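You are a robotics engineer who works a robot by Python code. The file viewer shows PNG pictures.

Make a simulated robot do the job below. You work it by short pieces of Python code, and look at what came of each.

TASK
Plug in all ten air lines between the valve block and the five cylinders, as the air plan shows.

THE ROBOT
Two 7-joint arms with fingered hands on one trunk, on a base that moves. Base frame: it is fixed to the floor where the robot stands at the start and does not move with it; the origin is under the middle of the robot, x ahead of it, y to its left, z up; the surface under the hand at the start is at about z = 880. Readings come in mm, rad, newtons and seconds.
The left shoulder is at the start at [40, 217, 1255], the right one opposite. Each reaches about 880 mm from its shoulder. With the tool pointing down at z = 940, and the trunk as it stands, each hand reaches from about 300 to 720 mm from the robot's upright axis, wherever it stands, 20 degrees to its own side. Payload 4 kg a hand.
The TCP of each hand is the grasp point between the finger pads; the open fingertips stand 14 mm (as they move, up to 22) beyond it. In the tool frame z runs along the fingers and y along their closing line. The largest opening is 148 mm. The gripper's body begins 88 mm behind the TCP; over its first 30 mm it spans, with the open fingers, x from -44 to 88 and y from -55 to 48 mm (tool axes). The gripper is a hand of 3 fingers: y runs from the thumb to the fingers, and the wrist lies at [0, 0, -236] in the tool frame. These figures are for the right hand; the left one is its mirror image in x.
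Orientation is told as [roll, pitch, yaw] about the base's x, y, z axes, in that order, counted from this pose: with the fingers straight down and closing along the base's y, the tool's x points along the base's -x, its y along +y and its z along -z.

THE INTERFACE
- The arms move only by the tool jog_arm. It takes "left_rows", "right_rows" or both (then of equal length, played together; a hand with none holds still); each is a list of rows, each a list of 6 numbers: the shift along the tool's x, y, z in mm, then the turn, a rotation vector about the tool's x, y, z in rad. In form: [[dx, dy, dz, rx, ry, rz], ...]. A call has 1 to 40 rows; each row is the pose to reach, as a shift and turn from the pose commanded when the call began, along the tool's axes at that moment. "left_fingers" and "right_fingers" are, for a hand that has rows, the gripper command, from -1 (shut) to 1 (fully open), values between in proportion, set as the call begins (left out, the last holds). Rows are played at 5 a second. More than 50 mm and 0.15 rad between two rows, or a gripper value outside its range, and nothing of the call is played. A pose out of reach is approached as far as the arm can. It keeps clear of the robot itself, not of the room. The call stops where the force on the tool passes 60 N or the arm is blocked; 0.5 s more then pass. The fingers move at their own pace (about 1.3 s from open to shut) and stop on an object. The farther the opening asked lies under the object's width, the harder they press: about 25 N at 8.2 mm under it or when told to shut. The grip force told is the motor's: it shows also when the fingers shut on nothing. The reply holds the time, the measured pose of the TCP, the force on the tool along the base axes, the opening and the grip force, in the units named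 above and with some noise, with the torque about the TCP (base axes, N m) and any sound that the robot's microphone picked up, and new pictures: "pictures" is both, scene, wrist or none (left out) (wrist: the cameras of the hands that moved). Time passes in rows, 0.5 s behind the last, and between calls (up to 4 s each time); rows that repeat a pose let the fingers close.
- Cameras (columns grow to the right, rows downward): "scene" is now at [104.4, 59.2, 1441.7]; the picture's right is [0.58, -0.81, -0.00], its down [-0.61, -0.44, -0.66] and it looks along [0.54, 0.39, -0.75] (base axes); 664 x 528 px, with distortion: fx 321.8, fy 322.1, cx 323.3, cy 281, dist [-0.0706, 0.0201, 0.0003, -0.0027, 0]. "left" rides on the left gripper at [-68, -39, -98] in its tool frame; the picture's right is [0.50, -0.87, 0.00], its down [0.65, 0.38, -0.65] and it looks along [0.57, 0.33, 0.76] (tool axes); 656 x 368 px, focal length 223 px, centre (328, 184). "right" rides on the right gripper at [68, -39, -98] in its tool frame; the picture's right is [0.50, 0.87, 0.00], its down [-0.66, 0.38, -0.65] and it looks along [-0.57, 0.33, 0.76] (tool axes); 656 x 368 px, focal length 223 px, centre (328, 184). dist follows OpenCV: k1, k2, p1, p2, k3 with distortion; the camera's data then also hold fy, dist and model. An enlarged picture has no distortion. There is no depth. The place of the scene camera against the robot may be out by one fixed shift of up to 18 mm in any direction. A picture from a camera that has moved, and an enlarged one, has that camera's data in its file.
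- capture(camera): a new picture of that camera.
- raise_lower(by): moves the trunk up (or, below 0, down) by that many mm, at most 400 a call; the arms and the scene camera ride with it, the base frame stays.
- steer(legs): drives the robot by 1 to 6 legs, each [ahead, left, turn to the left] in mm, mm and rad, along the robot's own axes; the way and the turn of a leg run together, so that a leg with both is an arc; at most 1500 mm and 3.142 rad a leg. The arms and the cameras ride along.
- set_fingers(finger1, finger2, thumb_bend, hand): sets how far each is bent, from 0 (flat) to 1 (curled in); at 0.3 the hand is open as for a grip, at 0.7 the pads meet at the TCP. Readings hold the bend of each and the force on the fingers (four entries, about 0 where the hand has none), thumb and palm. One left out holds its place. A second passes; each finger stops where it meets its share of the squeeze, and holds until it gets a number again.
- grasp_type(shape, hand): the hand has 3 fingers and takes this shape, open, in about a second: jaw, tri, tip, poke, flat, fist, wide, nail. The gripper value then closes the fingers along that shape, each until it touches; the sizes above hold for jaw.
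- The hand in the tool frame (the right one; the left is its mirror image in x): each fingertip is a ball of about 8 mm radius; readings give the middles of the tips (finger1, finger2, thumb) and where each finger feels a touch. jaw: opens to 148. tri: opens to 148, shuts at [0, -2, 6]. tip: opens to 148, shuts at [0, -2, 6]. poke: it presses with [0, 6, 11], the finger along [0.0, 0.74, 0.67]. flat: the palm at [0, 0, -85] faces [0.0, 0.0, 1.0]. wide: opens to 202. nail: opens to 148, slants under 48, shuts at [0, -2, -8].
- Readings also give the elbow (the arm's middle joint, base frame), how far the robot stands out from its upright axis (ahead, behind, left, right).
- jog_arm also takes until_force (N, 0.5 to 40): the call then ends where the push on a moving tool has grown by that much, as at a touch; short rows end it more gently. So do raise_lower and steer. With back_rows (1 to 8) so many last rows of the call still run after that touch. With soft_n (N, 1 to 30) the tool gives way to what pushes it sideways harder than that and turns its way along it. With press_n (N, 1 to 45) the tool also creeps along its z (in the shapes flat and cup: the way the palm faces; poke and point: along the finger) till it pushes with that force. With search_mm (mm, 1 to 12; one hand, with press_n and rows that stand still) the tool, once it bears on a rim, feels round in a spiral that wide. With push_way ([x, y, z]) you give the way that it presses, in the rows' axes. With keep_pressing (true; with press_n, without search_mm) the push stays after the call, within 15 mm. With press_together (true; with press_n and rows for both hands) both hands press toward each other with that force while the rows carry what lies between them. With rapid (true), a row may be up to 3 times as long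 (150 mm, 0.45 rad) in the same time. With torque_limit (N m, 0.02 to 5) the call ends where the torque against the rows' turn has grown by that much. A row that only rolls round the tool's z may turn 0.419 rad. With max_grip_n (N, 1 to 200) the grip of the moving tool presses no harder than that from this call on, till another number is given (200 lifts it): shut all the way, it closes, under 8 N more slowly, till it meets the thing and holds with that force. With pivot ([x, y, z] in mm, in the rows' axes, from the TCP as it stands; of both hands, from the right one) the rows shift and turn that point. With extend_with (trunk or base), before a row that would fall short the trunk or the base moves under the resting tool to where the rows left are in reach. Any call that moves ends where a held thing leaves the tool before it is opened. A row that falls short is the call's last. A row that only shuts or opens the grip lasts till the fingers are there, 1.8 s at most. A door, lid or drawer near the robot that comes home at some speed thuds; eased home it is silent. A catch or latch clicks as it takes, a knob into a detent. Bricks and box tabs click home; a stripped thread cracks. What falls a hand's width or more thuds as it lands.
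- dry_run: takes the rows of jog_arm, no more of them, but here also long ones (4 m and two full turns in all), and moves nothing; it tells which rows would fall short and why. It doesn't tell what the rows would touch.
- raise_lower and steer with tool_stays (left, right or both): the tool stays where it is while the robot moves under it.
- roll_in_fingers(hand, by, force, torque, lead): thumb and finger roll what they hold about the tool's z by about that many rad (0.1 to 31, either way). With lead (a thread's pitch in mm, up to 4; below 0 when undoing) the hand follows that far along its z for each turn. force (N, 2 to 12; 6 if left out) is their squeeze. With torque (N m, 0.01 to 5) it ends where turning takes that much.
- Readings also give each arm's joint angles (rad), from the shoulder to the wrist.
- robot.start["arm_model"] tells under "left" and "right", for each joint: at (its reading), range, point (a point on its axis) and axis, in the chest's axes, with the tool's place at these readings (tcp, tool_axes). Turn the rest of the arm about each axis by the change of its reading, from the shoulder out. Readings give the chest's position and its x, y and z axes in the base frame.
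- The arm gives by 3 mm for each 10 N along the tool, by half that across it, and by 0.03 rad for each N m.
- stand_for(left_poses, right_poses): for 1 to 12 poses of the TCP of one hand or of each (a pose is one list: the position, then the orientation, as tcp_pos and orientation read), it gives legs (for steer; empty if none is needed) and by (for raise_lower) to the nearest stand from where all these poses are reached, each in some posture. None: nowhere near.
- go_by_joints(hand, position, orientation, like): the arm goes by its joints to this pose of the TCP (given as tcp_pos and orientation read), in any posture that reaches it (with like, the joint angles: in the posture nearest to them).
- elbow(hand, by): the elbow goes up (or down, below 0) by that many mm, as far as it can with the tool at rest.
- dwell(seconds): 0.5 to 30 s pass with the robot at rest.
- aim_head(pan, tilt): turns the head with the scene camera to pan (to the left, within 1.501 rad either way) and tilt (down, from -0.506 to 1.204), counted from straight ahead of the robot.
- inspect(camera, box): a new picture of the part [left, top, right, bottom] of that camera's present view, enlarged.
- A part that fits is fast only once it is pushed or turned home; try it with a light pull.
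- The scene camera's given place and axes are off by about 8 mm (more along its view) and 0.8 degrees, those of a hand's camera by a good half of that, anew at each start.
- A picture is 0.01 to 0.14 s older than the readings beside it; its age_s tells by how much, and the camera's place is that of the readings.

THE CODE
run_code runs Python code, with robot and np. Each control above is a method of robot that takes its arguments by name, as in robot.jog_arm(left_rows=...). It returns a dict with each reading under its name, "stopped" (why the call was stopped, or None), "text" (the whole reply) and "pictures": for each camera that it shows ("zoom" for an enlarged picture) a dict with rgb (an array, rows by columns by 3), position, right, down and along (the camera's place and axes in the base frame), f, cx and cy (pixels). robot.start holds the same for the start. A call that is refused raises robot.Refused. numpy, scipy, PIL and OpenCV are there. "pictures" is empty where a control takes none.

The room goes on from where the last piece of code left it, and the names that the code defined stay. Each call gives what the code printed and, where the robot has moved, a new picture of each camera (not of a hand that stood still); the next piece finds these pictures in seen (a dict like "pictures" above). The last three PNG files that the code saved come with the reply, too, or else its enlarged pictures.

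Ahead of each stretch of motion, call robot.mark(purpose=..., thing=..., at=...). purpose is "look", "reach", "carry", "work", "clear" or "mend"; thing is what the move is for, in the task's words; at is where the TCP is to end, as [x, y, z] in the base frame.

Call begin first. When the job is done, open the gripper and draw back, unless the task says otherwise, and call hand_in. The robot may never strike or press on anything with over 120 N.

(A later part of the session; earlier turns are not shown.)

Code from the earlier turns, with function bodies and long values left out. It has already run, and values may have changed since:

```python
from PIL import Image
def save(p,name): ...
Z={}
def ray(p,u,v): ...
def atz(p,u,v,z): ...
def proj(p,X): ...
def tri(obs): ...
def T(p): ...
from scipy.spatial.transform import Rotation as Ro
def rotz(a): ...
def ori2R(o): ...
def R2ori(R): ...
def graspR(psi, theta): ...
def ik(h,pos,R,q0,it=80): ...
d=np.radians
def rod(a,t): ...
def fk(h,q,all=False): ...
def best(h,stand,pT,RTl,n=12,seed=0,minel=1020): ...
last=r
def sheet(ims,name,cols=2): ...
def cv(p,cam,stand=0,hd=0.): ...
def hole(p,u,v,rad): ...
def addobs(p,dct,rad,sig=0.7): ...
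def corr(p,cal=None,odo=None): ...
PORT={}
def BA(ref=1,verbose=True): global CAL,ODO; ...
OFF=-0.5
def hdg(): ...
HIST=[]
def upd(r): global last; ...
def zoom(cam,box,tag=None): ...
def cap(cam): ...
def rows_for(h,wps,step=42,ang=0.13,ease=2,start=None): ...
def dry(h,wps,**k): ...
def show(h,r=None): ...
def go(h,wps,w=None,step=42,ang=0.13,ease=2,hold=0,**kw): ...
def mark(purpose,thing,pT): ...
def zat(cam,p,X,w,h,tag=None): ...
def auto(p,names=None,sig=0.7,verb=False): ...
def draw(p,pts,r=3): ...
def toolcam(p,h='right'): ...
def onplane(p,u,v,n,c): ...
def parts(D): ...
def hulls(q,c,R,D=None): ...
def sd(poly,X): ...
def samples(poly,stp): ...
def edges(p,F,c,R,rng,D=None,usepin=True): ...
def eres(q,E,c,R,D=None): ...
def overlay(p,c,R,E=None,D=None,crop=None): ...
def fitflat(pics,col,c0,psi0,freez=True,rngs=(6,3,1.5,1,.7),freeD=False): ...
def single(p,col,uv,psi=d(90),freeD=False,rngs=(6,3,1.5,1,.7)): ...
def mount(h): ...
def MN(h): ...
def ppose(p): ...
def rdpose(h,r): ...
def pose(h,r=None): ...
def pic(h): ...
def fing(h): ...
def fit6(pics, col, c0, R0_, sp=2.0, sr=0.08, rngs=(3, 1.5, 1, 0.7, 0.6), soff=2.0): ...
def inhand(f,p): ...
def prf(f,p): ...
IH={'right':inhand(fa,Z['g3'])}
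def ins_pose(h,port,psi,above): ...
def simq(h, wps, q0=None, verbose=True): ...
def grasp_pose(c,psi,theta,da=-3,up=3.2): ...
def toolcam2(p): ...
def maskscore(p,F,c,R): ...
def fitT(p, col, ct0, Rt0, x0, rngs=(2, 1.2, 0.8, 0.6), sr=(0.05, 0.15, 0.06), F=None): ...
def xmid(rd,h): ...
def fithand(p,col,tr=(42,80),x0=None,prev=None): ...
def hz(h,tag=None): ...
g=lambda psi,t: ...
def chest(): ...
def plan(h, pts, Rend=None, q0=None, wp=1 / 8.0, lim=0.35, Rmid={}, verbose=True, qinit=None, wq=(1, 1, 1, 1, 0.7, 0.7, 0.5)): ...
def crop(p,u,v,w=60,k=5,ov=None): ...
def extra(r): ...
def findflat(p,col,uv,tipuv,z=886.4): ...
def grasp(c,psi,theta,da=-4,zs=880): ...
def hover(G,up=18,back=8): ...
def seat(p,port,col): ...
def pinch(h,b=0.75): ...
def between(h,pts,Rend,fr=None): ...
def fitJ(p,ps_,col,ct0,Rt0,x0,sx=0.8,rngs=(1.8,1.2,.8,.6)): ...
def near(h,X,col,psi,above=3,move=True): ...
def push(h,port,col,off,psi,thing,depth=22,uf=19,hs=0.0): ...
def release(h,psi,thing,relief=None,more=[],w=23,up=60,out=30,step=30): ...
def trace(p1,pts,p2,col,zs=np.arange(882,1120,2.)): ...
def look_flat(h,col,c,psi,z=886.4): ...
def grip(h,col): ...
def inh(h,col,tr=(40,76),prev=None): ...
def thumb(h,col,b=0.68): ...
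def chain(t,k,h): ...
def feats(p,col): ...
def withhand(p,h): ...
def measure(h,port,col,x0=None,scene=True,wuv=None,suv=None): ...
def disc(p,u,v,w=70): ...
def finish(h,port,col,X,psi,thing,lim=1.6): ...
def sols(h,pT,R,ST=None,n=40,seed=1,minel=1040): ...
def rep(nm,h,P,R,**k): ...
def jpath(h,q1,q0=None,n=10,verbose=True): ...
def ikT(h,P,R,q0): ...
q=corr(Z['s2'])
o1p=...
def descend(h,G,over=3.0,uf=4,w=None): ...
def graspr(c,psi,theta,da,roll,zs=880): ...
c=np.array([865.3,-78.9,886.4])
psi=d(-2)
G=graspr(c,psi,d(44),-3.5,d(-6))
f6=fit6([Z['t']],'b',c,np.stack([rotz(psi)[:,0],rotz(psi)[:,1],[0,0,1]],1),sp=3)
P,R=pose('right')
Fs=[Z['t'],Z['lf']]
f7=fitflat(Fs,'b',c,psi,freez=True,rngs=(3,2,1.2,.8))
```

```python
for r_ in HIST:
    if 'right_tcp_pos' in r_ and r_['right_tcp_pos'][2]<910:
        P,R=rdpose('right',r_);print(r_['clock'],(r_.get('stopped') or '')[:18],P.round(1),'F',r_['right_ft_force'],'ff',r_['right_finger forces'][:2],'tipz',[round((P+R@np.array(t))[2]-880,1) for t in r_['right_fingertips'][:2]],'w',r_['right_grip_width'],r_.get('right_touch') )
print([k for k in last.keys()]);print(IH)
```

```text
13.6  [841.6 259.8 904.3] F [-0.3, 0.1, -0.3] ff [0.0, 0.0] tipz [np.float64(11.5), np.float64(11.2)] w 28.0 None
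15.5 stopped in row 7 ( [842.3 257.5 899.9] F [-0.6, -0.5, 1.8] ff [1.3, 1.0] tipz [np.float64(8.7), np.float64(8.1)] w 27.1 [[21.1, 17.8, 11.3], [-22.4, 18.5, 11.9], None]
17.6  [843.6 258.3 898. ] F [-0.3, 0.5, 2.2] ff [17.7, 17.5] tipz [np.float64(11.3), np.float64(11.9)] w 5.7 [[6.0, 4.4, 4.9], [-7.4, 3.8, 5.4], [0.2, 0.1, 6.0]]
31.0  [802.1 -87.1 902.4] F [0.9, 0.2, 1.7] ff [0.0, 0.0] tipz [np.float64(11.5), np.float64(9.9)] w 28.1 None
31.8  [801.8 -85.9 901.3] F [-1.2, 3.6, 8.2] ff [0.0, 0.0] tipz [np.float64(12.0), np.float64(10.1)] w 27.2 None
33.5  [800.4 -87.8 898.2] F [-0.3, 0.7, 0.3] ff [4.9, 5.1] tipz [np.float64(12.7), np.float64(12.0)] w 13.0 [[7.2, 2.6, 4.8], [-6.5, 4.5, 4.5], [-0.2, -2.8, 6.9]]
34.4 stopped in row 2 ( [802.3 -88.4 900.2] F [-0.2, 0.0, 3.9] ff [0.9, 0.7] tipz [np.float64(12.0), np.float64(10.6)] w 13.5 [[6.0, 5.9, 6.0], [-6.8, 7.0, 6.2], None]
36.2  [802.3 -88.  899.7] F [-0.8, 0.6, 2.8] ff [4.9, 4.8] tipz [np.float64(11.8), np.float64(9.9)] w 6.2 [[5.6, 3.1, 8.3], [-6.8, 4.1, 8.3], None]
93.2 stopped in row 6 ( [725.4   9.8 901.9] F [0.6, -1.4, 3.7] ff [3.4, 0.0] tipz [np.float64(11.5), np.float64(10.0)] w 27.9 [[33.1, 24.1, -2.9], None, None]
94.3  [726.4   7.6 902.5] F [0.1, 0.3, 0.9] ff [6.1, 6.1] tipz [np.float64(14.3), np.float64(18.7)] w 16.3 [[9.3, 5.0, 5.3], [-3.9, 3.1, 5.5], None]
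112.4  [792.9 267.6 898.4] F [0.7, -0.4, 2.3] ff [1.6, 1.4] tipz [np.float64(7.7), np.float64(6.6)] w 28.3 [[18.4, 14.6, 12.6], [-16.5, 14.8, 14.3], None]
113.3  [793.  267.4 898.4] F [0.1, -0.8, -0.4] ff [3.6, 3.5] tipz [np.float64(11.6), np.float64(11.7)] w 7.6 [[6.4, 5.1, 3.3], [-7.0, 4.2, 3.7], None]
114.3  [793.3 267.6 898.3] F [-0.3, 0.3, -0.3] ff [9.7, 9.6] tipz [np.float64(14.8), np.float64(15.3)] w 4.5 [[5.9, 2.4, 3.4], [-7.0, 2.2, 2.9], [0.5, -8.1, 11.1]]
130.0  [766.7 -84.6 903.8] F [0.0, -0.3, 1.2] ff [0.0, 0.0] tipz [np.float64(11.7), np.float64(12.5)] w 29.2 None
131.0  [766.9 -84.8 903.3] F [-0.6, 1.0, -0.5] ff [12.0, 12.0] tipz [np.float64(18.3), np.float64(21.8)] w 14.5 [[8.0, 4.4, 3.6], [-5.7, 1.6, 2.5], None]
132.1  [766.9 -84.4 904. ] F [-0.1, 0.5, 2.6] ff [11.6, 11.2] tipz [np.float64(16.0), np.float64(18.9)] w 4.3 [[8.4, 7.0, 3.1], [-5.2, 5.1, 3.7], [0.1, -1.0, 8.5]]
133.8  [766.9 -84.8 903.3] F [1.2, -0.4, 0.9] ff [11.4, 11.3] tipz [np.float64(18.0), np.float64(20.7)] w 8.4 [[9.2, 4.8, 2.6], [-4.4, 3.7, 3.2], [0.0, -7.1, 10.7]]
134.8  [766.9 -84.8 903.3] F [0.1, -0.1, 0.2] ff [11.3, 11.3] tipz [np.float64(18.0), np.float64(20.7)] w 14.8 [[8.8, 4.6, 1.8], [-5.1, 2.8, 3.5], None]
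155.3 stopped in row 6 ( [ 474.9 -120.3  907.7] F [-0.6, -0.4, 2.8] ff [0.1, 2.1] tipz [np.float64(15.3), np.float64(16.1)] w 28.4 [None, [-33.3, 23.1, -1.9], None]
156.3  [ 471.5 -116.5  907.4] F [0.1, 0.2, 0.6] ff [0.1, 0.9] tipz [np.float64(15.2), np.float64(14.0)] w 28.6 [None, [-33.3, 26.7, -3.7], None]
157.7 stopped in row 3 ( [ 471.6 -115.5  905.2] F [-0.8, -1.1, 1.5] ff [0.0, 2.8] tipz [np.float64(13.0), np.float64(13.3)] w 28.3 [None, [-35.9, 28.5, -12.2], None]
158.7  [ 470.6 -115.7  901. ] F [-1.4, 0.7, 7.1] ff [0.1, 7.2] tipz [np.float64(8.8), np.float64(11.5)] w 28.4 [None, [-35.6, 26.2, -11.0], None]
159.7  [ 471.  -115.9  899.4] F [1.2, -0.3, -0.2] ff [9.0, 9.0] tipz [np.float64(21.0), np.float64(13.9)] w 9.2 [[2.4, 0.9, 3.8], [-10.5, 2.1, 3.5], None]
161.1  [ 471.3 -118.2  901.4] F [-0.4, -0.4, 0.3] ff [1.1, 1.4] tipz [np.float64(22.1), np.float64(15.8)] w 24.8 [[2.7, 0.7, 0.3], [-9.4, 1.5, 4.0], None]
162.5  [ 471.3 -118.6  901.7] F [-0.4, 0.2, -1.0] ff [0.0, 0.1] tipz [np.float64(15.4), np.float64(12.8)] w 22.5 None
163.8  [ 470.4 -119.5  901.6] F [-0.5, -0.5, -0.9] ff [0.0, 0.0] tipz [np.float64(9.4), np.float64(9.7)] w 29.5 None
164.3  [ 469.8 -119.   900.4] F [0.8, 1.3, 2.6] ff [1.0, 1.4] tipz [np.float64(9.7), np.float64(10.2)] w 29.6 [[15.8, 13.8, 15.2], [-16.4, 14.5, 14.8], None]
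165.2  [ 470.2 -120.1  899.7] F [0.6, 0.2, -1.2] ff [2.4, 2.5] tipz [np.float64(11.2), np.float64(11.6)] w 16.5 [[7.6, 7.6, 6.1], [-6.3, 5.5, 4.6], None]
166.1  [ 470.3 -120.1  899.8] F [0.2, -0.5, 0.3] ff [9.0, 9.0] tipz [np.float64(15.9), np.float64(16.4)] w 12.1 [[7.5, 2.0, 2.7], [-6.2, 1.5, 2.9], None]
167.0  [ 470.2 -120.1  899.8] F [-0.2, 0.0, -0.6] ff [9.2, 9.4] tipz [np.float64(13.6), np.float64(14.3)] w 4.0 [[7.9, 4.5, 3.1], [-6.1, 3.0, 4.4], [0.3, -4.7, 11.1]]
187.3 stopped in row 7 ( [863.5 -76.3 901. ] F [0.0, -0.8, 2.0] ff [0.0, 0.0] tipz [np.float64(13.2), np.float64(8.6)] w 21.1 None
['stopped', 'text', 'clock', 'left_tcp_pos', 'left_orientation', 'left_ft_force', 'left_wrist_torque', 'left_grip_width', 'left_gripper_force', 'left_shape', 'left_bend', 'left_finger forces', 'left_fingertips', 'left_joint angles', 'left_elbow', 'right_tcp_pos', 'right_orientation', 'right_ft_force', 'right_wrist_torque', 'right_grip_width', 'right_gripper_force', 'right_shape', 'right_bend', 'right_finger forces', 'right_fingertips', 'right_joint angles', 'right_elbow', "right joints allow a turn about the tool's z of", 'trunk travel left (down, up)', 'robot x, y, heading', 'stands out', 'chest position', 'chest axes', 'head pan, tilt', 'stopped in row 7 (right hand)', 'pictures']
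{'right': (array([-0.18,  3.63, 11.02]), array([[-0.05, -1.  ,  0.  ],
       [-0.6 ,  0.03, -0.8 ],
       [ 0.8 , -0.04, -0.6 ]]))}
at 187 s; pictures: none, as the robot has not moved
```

```python
P,R=pose('right');G2=graspr(np.array([865.6,-79.0,886.4]),d(-5),d(44),-3.5,d(-4))
W=[(G2[0]+[0,0,-1],G2[1]),(G2[0]+[0,0,-2.5],G2[1]),(G2[0]+[0,0,-4],G2[1])]
rows=[[float(x) for x in np.r_[R.T@(p_-P),Ro.from_matrix(R.T@R_).as_rotvec()]] for p_,R_ in W];print(np.round(rows,2))
r=upd(robot.jog_arm(right_rows=rows,until_force=3));show('right');fing('right')
P,R=pose('right');print([ (P+R@np.array(t)-[c[0],c[1],880]).round(1) for t in last['right_fingertips']])
p=hz('right','t');f6=fit6([p],'b',c,np.stack([rotz(d(-8))[:,0],rotz(d(-8))[:,1],[0,0,1]],1),sp=3);print(f6['c'],f6['R'][:,0],[ (f6['R'].T@(P+R@np.array(t)-f6['c'])).round(1) for t in last['right_fingertips']])
sheet([overlay(p,f6['c'],f6['R'],f6['Es'][0])],'a.png')
```

```text
[[ 0.9   1.34  0.66 -0.    0.01  0.06]
 [ 0.74  2.37  1.73 -0.    0.01  0.06]
 [ 0.58  3.41  2.8  -0.    0.01  0.06]]
stop stopped in row 3 (right hand): the force on the tool changed by as much as was asked; the commanded pose now lies on the row's line, as far along as the tool got t 188.7 p [864.63 -77.83 899.84] z [ 0.69 -0.11 -0.71] F [ 0.58 -0.56  2.  ] w 20.1 0.1 q [-0.43  1.45 -0.1   1.76  0.79 -1.25 -1.11] el [ 579. -266. 1209.] ch 1262.9 {}
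tips [[15.8, 7.7, 5.9], [-15.4, 9.4, 6.1], [-0.2, -18.9, 5.7]] bend [0.64, 0.64, 0.65] ff [0.0, 0.7, 0.0, 0.1, 0.1, 0.0] touch [None, [-16.1, 15.7, 13.3], None]
[array([ -3.4, -15.2,  11.3]), array([-1.9, 15.9,  7.9]), array([16.8,  0.4, 28.9])]
[868.09 -78.19 882.56] [ 0.98 -0.21 -0.01] [array([ -2.9, -16.9,   8.5]), array([-7.8, 13.8,  5.4]), array([13.6,  2.3, 26.5])]
at 189 s; pictures: scene, a.png
```

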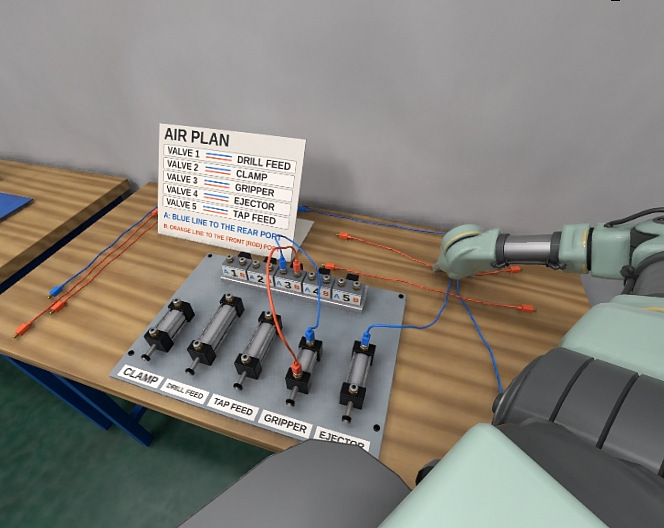

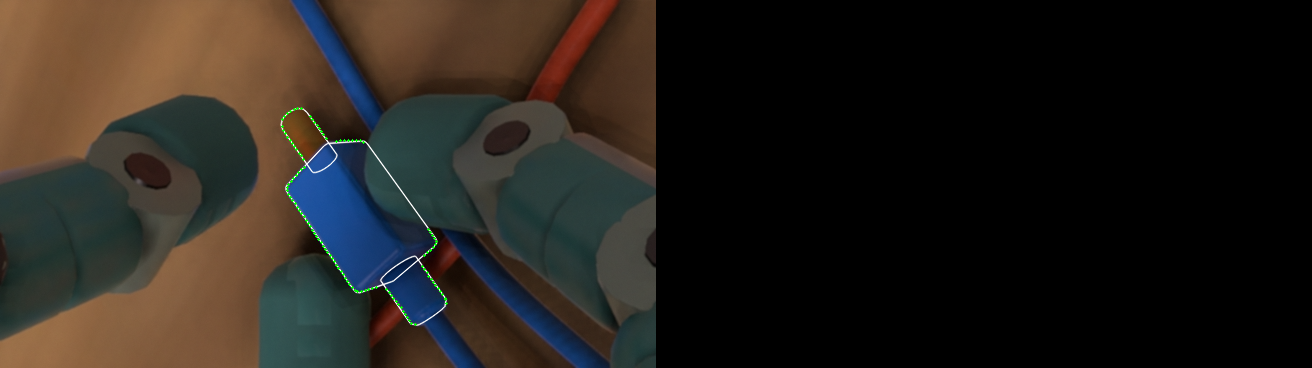

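```python
pinch('right',0.9);f=inh('right','b')
```

```text
stop None t 189.8 p [862.75 -78.02 899.71] z [ 0.69 -0.11 -0.71] F [ 0.26 -1.    0.1 ] w 4.5 9.7 q [-0.42  1.45 -0.1   1.76  0.79 -1.26 -1.11] el [ 580. -267. 1206.] ch 1262.9 {}
tips [[6.7, -2.3, 0.8], [-15.2, 5.2, 4.4], [-0.2, -18.9, 5.7]] bend [0.73, 0.66, 0.65] ff [9.9, 9.9, 0.0, 0.1, 0.0, 0.0] touch [[2.1, -0.7, 5.8], [-10.8, 4.3, 4.6], None]
ct [-3.81  0.86  7.43] theta 45.8 side -10.6 roll -9.4 tip [ -8.14 -15.16  23.92] | pinch a,u [-3.73  3.09] thumb [11.64 14.18] | bias -0.37 rms 0.18 n 51 sdrot [4.48 1.07 0.83]
at 190 s; pictures: scene, right, a.png
```

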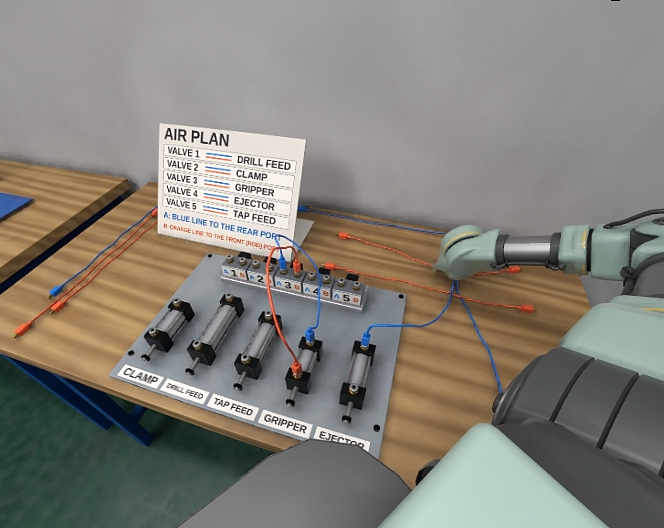

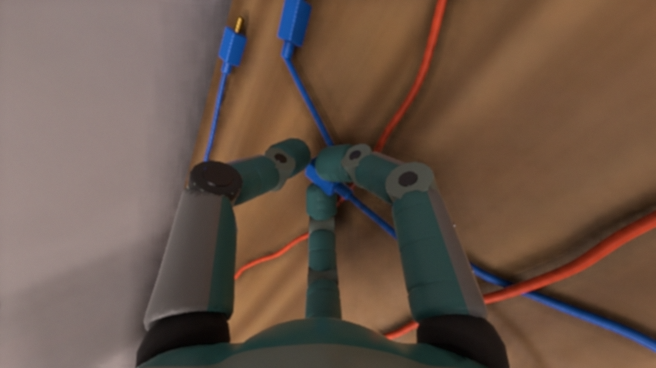

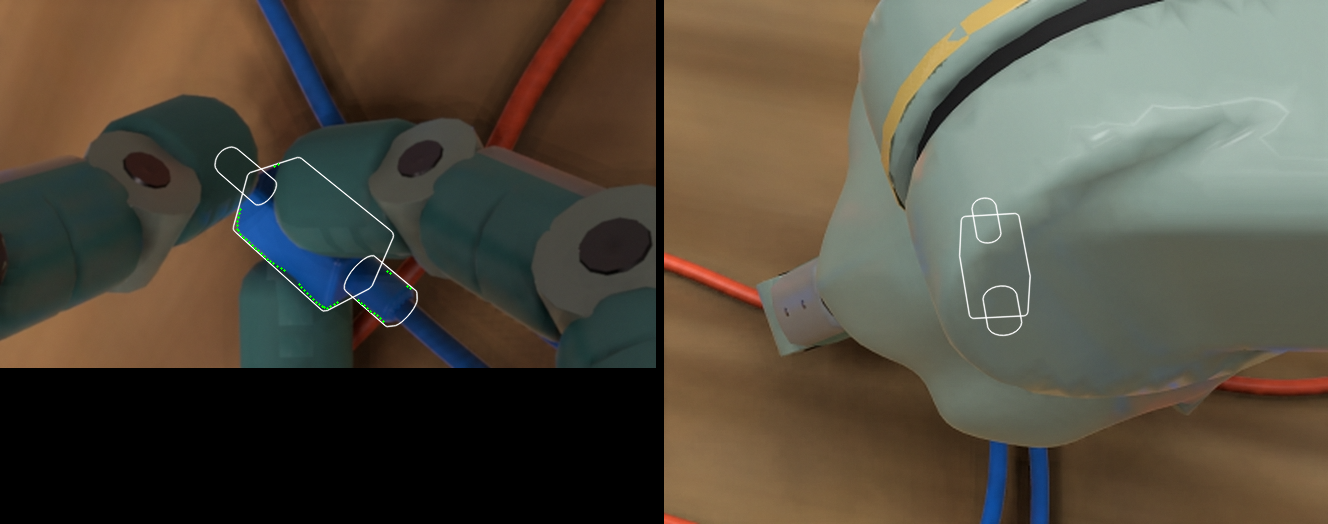

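```python
f=thumb('right','b',0.68)
```

```text
stop None t 191.2 p [862.69 -77.89 899.6 ] z [ 0.69 -0.11 -0.72] F [-0.49 -0.29  0.2 ] w 0.8 9.0 q [-0.42  1.45 -0.1   1.76  0.79 -1.26 -1.11] el [ 580. -267. 1206.] ch 1262.9 {}
tips [[6.1, -1.4, 0.8], [-17.0, 5.7, 5.0], [0.2, -13.9, 6.9]] bend [0.73, 0.65, 0.68] ff [8.9, 9.1, 0.0, 0.0, 0.7, 0.1] touch [[1.0, 1.1, 5.5], [-11.4, 4.7, 5.6], [-1.6, -8.7, 11.4]]
ct [-4.83  2.78  8.75] theta 41.1 side -0.2 roll 5.2 tip [ -4.93 -14.86  24.12] | pinch a,u [-3.36  4.76] thumb [11.34 12.76] | bias -0.25 rms 0.15 n 53 sdrot [3.71 2.84 1.83]
at 191 s; pictures: scene, right, a.png
```

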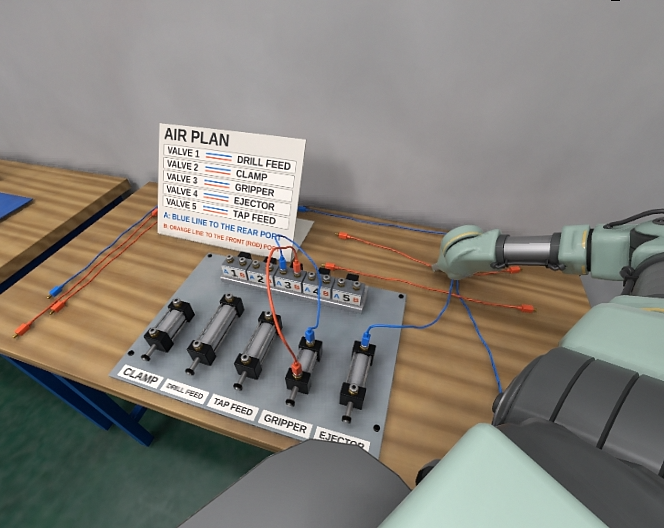

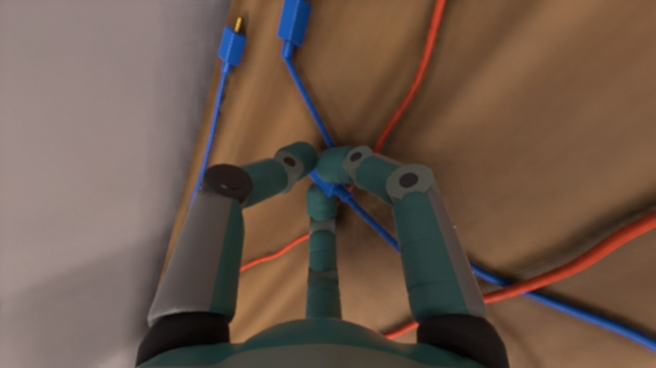

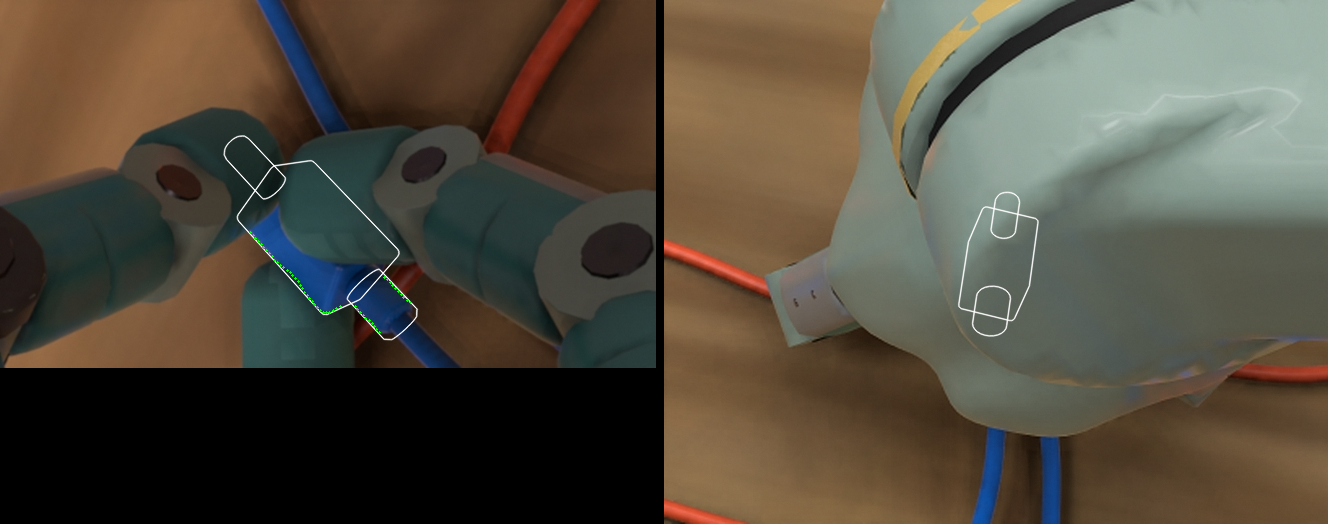

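```python
mark('mend','blue line, second plug (for valve 4A)',pose('right')[0])
r=upd(robot.set_fingers(finger1=0.69,thumb_bend=0.64,hand='right'));show('right');fing('right');f=inh('right','b')
```

```text
stop None t 192.4 p [862.74 -77.89 899.72] z [ 0.69 -0.11 -0.72] F [-0.61 -0.77  0.4 ] w 12.0 0.3 q [-0.42  1.45 -0.1   1.76  0.79 -1.26 -1.11] el [ 580. -267. 1206.] ch 1262.9 {}
tips [[10.2, 4.6, 6.5], [-17.9, 5.8, 5.4], [0.5, -19.0, 6.4]] bend [0.68, 0.64, 0.64] ff [0.1, 0.4, 0.0, 0.0, 0.0, 0.1] touch [None, [-10.0, 6.5, 6.0], None]
ct [-3.36  4.36 10.55] theta 49.8 side -4.7 roll -1.2 tip [ -5.29 -10.69  28.37] | pinch a,u [-4.    2.35] thumb [11.54 20.42] | bias -0.29 rms 0.09 n 89 sdrot [1.43 0.6  0.39]
at 193 s; pictures: scene, right, a.png
```

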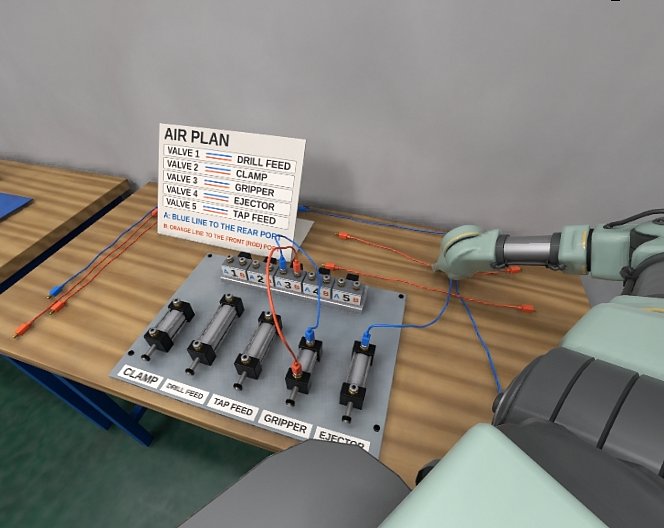

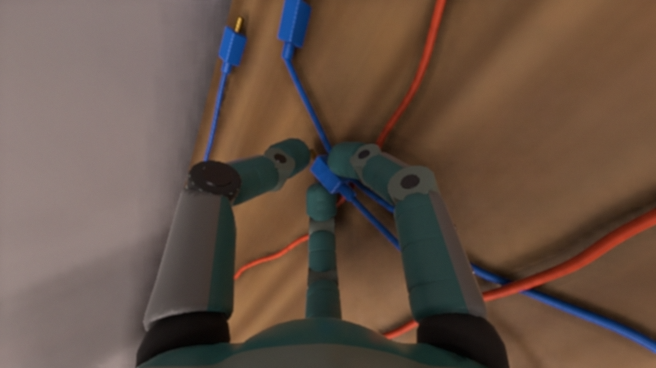

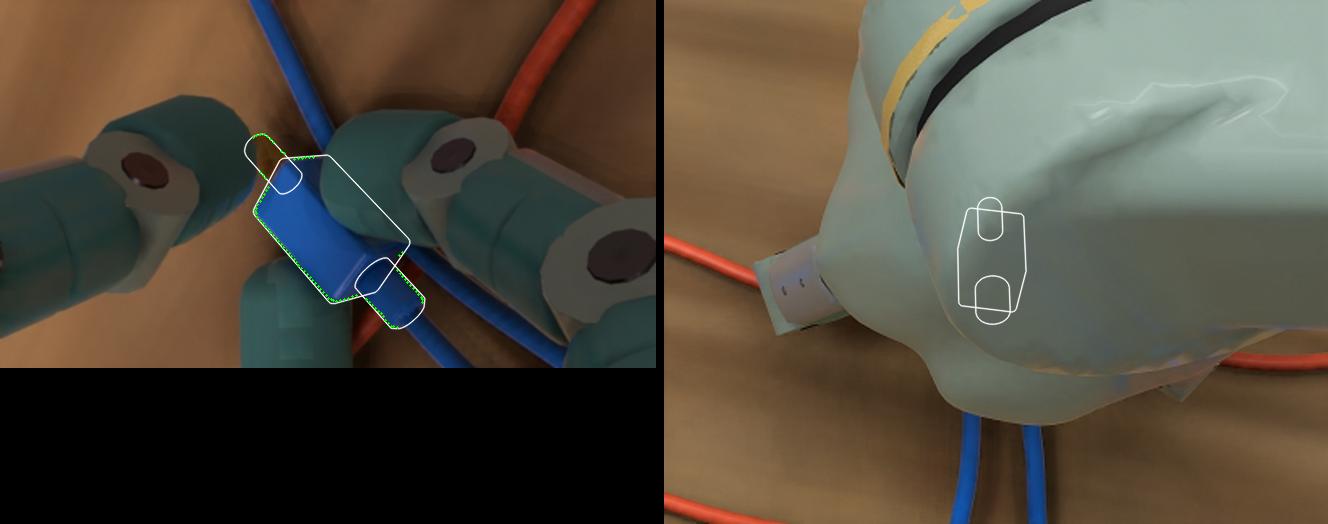

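```python
r=upd(robot.set_fingers(finger1=0.65,finger2=0.657,hand='right'));fing('right');f=inh('right','b')
tp=np.array(last['right_fingertips'])
if abs(tp[0,0]+tp[1,0])<2.5:
    pinch('right',0.9);f=inh('right','b')
```

```text
tips [[12.5, 9.0, 4.5], [-21.3, 7.5, 4.8], [0.4, -19.1, 6.0]] bend [0.66, 0.63, 0.64] ff [0.1, 0.4, 0.1, 0.0, 0.1, 0.1] touch [None, [-23.1, 14.1, 10.8], None]
ct [-3.85  9.19 15.58] theta 43.9 side 0.5 roll 1.8 tip [-3.67 -7.68 31.79] | pinch a,u [-6.9   8.51] thumb [13.79 26.62] | bias 0.08 rms 0.13 n 111 sdrot [1.3  0.69 0.45]
at 194 s; pictures: scene, right, a.png
```

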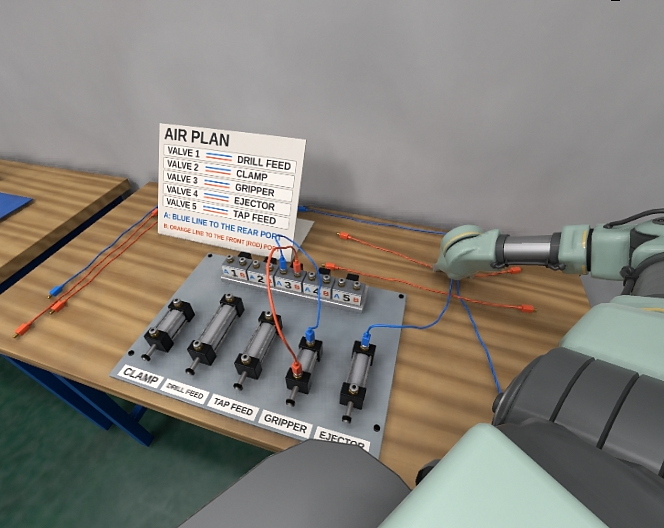

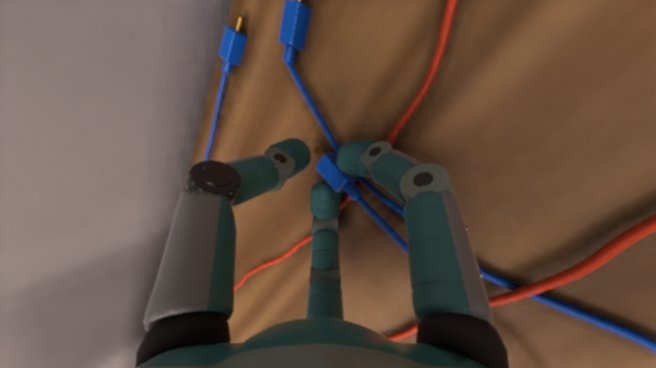

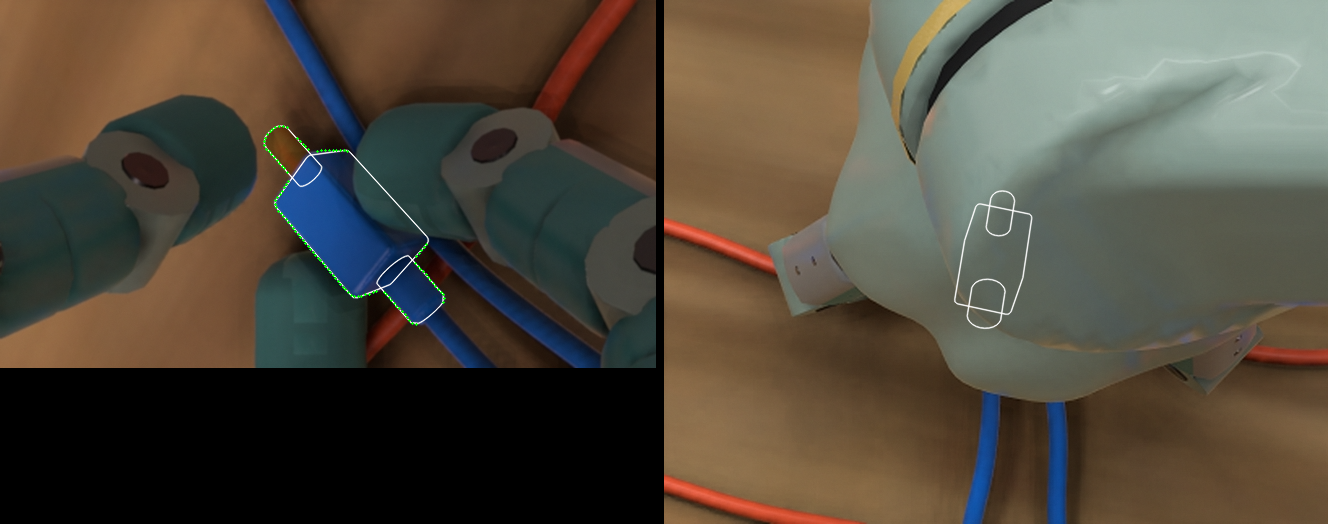

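```python
P,R=pose('right');v=np.array([0.8,1.2,0.9])
r=upd(robot.jog_arm(right_rows=[[float(x) for x in np.r_[R.T@v,0,0,0]]]*2,right_fingers=-1+2*22/148));show('right');fing('right')
P,R=pose('right');print([ (P+R@np.array(t)-[c[0],c[1],880]).round(1) for t in last['right_fingertips']])
p=hz('right','t');f=fitflat([p],'b',c+[0,2,0],d(-3),freez=False,rngs=(4,2,1.2,.8));print(f['c']-c,np.degrees(f['psi']),f['rms'])
sheet([overlay(p,f['c'],f['R'],f['Es'][0])],'a.png')
```

```text
stop None t 195.3 p [864.28 -76.09 900.88] z [ 0.69 -0.11 -0.71] F [ 0.53 -0.34  0.8 ] w 22.1 0.1 q [-0.41  1.44 -0.11  1.76  0.8  -1.26 -1.12] el [ 575. -262. 1203.] ch 1262.9 {}
tips [[16.0, 9.1, 6.2], [-16.0, 8.8, 6.2], [0.4, -19.1, 6.0]] bend [0.64, 0.64, 0.64] ff [0.0, 0.1, 0.0, 0.0, 0.0, 0.0] touch None
[array([ -4.6, -13.6,  11.2]), array([-1.7, 18.2,  9.3]), array([16.8,  1.5, 29.9])]
[ 0.54  2.9  -0.01] -5.230841772501286 0.18329026990341046
at 195 s; pictures: scene, right, a.png
```

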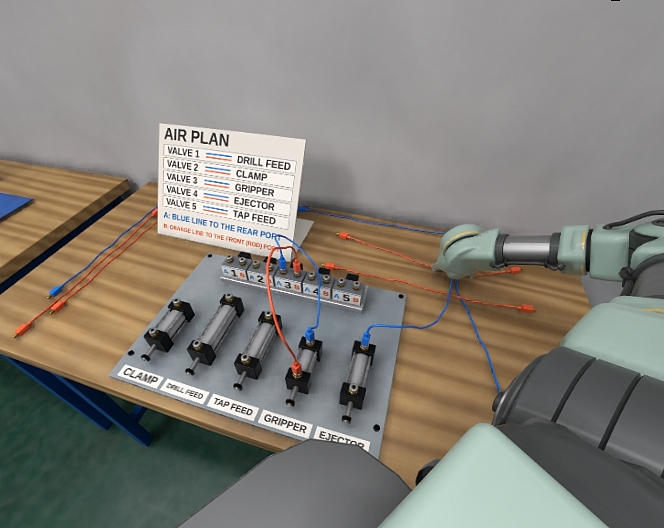

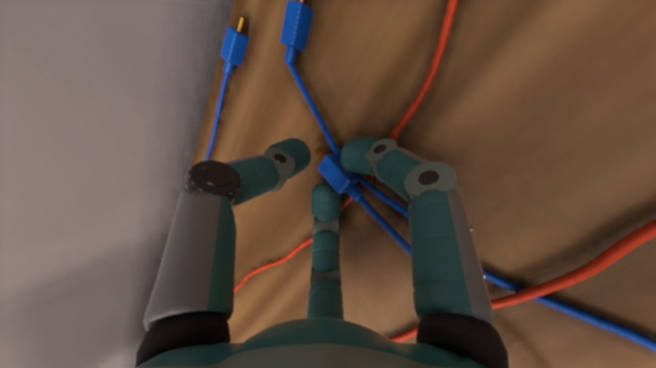

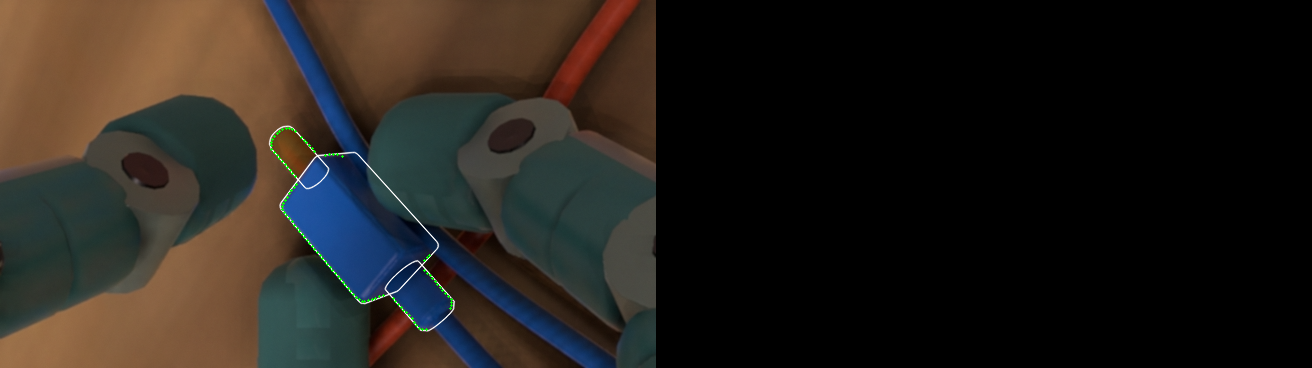

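```python
mark('reach','blue line, second plug (for valve 4A)',pose('right')[0])
pinch('right',0.9);f=inh('right','b')
```

```text
stop None t 196.4 p [864.35 -75.9  900.6 ] z [ 0.69 -0.11 -0.71] F [ 0.79  1.45 -1.  ] w 7.2 10.0 q [-0.41  1.44 -0.11  1.76  0.79 -1.26 -1.12] el [ 580. -266. 1206.] ch 1262.9 {}
tips [[8.6, -0.7, 1.0], [-14.8, 2.1, 4.0], [0.4, -19.1, 6.0]] bend [0.71, 0.67, 0.64] ff [10.2, 10.3, 0.0, 0.0, 0.0, 0.0] touch [[3.3, 1.8, 4.4], [-9.8, 2.8, 4.2], None]
ct [-2.69  1.34  7.33] theta 46.3 side -3.7 roll -7.8 tip [ -4.23 -14.81  24.2 ] | pinch a,u [-3.02  3.84] thumb [12.94 15.  ] | bias -0.30 rms 0.15 n 78 sdrot [2.49 0.95 0.71]
at 196 s; pictures: scene, right, a.png
```

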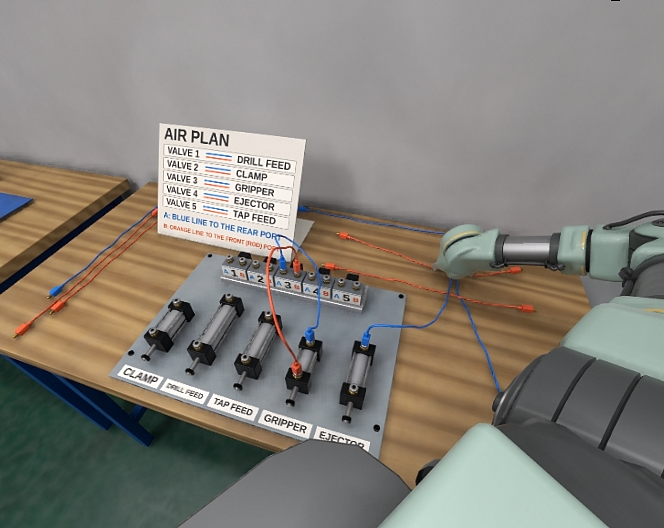

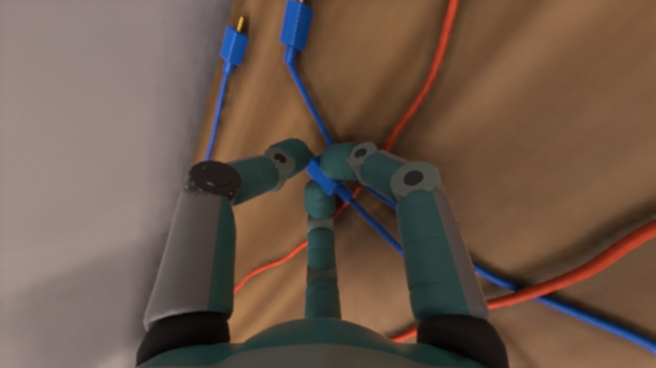

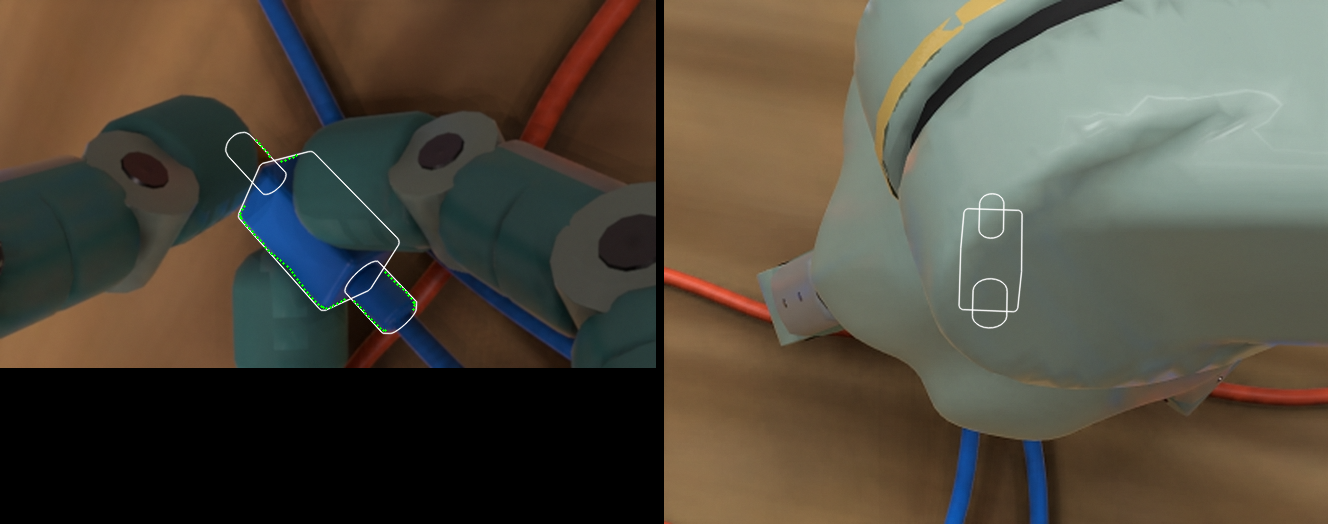

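```python
f=thumb('right','b',0.68);a1=Image.open('a.png').copy()
P,R=pose('right');mark('carry','blue line, second plug (for valve 4A)',P+[-12,10,40])
go('right',[(P+[-2,2,14],R),(P+[-12,10,40],R)],step=12,ease=1);fing('right');f=inh('right','b');a1.save('b.png')
```

```text
stop None t 197.3 p [864.47 -75.93 900.7 ] z [ 0.69 -0.11 -0.71] F [-0.75 -0.11  0.  ] w 0.3 12.8 q [-0.41  1.44 -0.11  1.76  0.79 -1.26 -1.12] el [ 580. -266. 1206.] ch 1262.9 {}
tips [[7.4, 3.4, 2.1], [-14.8, 5.0, 5.5], [0.1, -9.2, 6.2]] bend [0.71, 0.66, 0.69] ff [10.9, 10.8, 0.0, 0.1, 3.9, 0.0] touch [[3.8, 4.3, 5.9], [-10.2, 4.4, 4.7], [0.9, -4.6, 8.8]]
ct [-2.95  4.7   7.55] theta 57.9 side 0.5 roll -7.9 tip [-2.75 -7.73 27.38] | pinch a,u [-2.92  2.49] thumb [ 6.26 11.96] | bias -0.32 rms 0.14 n 50 sdrot [2.36 1.35 1.1 ]
stop None t 199.0 p [851.05 -67.62 938.94] z [ 0.69 -0.11 -0.71] F [-0.17  0.15  0.6 ] w 0.4 12.4 q [-0.48  1.73 -0.25  1.87  0.83 -1.17 -0.83] el [ 605. -232. 1302.] ch 1265.8 {}
tips [[7.4, 3.4, 2.1], [-14.8, 5.0, 5.5], [0.1, -9.2, 6.2]] bend [0.71, 0.66, 0.69] ff [10.8, 10.7, 0.0, 0.0, 4.0, 0.0] touch [[3.2, 3.8, 5.3], [-9.9, 4.7, 5.8], [0.9, -4.5, 9.3]]
ct [-3.03  4.66  7.37] theta 58.0 side 0.1 roll -8.3 tip [-2.97 -7.75 27.21] | pinch a,u [-2.79  2.36] thumb [ 6.37 11.79] | bias -0.44 rms 0.15 n 39 sdrot [2.52 1.65 1.4 ]
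at 199 s; pictures: scene, right, a.png, b.png
```

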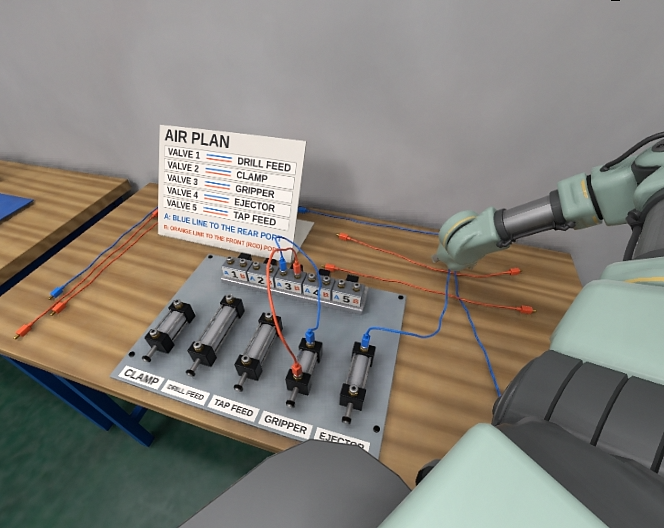

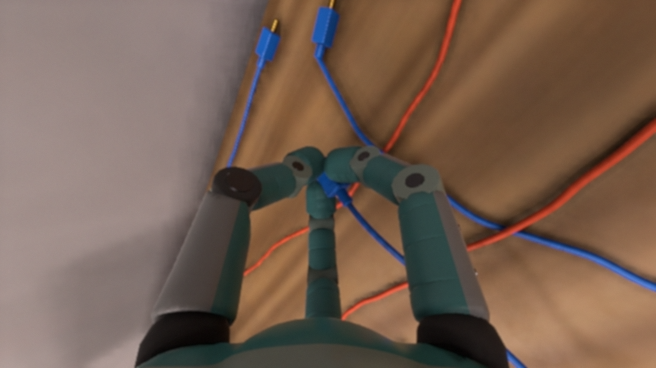

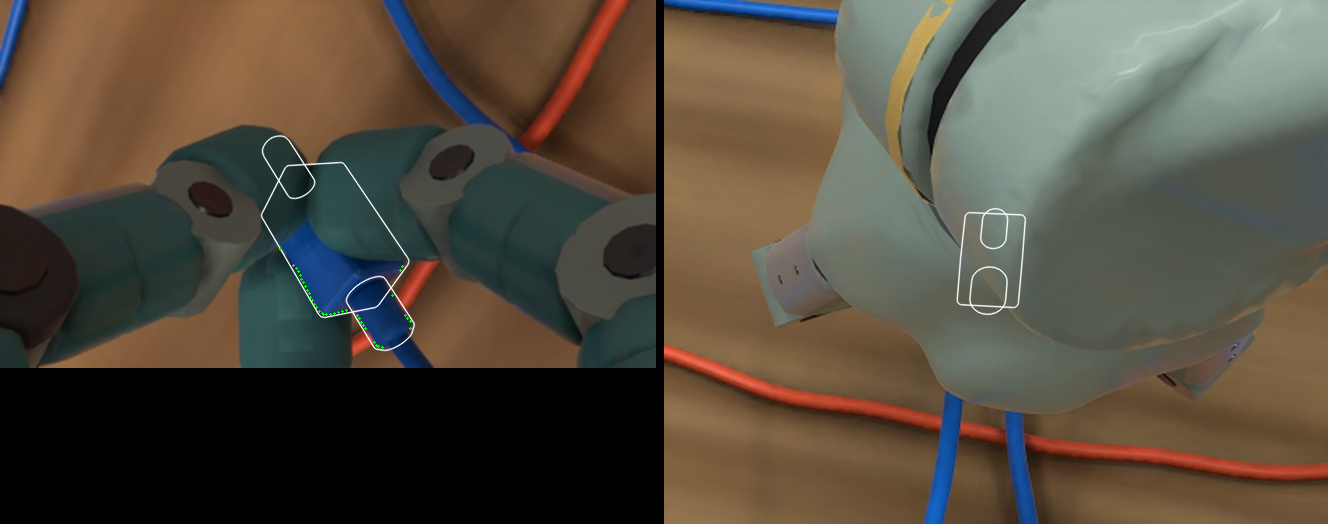

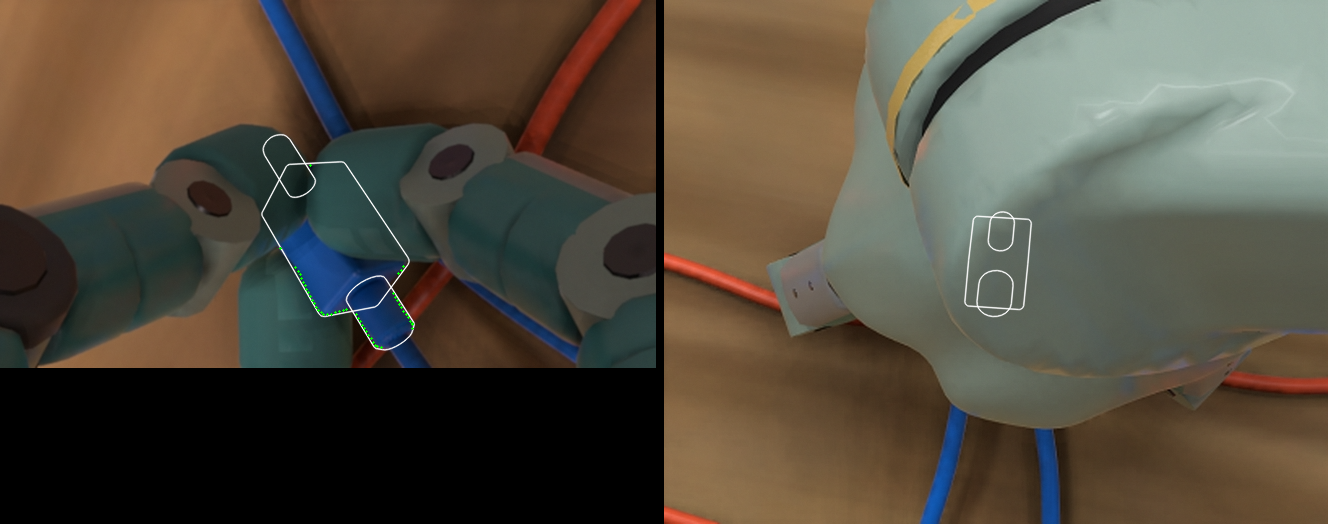

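```python
p=zoom('scene',[262,225,372,312],'v');q=corr(p)
sheet([draw(p,{k:proj(q,PORT[k])[0]+OFF for k in ['3A','3B','4A','4B','5A','5B']}),zoom('scene',[295,258,345,298],'v2')],'a.png')
for ps in(-30,-45,-60): rep('4A %d'%ps,'right',*ins_pose('right','4A',d(ps),18))
```

```text
4A -30 | +1 m 1.18 [ 1.24  1.07 -1.28  1.31 -1.69  1.68  1.28] el1209 | -1 m 0.52 [ 0.88  0.92 -0.57  1.31  2.34 -2.12 -0.56] el1136
4A -45 | +1 m 1.02 [ 1.26  1.17 -1.36  1.49 -1.6   1.4   1.68] el1220 | -1 m 0.66 [ 0.67  0.83 -0.21  1.49  2.19 -2.21 -0.22] el1088
4A -60 | +1 m 0.85 [ 0.78  1.13 -0.69  1.66 -1.98  1.53  2.04] el1159 | -1 m 0.84 [ 0.57  0.89 -0.19  1.66  2.02 -1.98 -0.03] el1085
at 199 s; pictures: a.png
```

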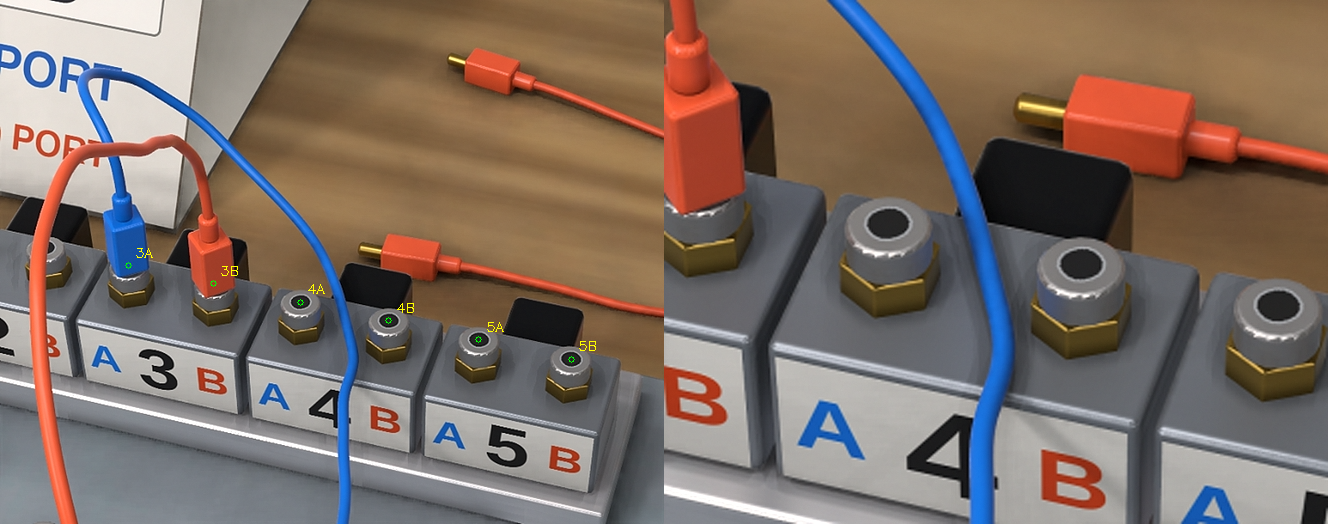

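```python
psiI=d(-45);E=ins_pose('right','4A',psiI,18);print(E[0],E[1][:,2])
pts=[[815,-45,1000],[745,10,1070],[680,90,1110],[655,165,1100],[665,215,1050],E[0]+[0,-2,25],E[0]]
W=between('right',pts,E[1],fr=[.08,.3,.6,.87,1,1,1]);simq('right',W,verbose=True);r=dry('right',W)
```

```text
[677.96 235.82 996.77] [-0.32  0.43 -0.85]
True [-0.46  1.77 -0.26  1.9   0.89 -1.18 -0.82] [ 606. -229. 1311.]
True [-0.38  1.86 -0.33  1.96  0.98 -1.15 -0.78] [ 605. -219. 1344.]
True [-0.31  1.98 -0.36  2.03  1.13 -1.12 -0.77] [ 598. -207. 1385.]
True [-0.27  2.08 -0.35  2.07  1.34 -1.06 -0.81] [ 587. -195. 1421.]
True [-0.24  2.17 -0.31  2.09  1.56 -1.02 -0.86] [ 575. -183. 1451.]
True [-0.23  2.22 -0.27  2.08  1.78 -0.99 -0.92] [ 567. -174. 1469.]
True [-0.22  2.26 -0.22  2.05  2.   -0.99 -0.98] [ 561. -168. 1479.]
True [-0.23  2.27 -0.16  2.01  2.19 -1.02 -1.01] [ 560. -164. 1483.]
True [-0.25  2.26 -0.1   1.97  2.34 -1.04 -1.03] [ 564. -160. 1480.]
True [-0.3   2.24 -0.04  1.92  2.46 -1.05 -1.03] [ 572. -156. 1471.]
True [-0.35  2.21  0.01  1.88  2.57 -1.05 -1.03] [ 581. -151. 1460.]
True [-0.43  2.18  0.08  1.83  2.66 -1.04 -1.03] [ 591. -145. 1445.]
True [-0.54  2.15  0.17  1.76  2.76 -1.03 -1.05] [ 604. -134. 1427.]
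True [-0.73  2.14  0.29  1.67  2.83 -0.98 -1.11] [ 620. -114. 1397.]
True [-0.94  2.13  0.45  1.55  2.86 -0.97 -1.15] [ 633.  -92. 1365.]
True [-1.05  2.15  0.51  1.5   2.86 -0.94 -1.19] [ 638.  -80. 1349.]
True [-1.09  2.15  0.52  1.49  2.86 -0.92 -1.21] [ 640.  -76. 1341.]
17 every row is in reach
right fingertips at the last pose, as now bent (base frame): [[591.0, 397.0, 998.0], [603.0, 417.0, 997.0], [602.0, 398.0, 989.0]]
at 199 s; pictures: scene
```

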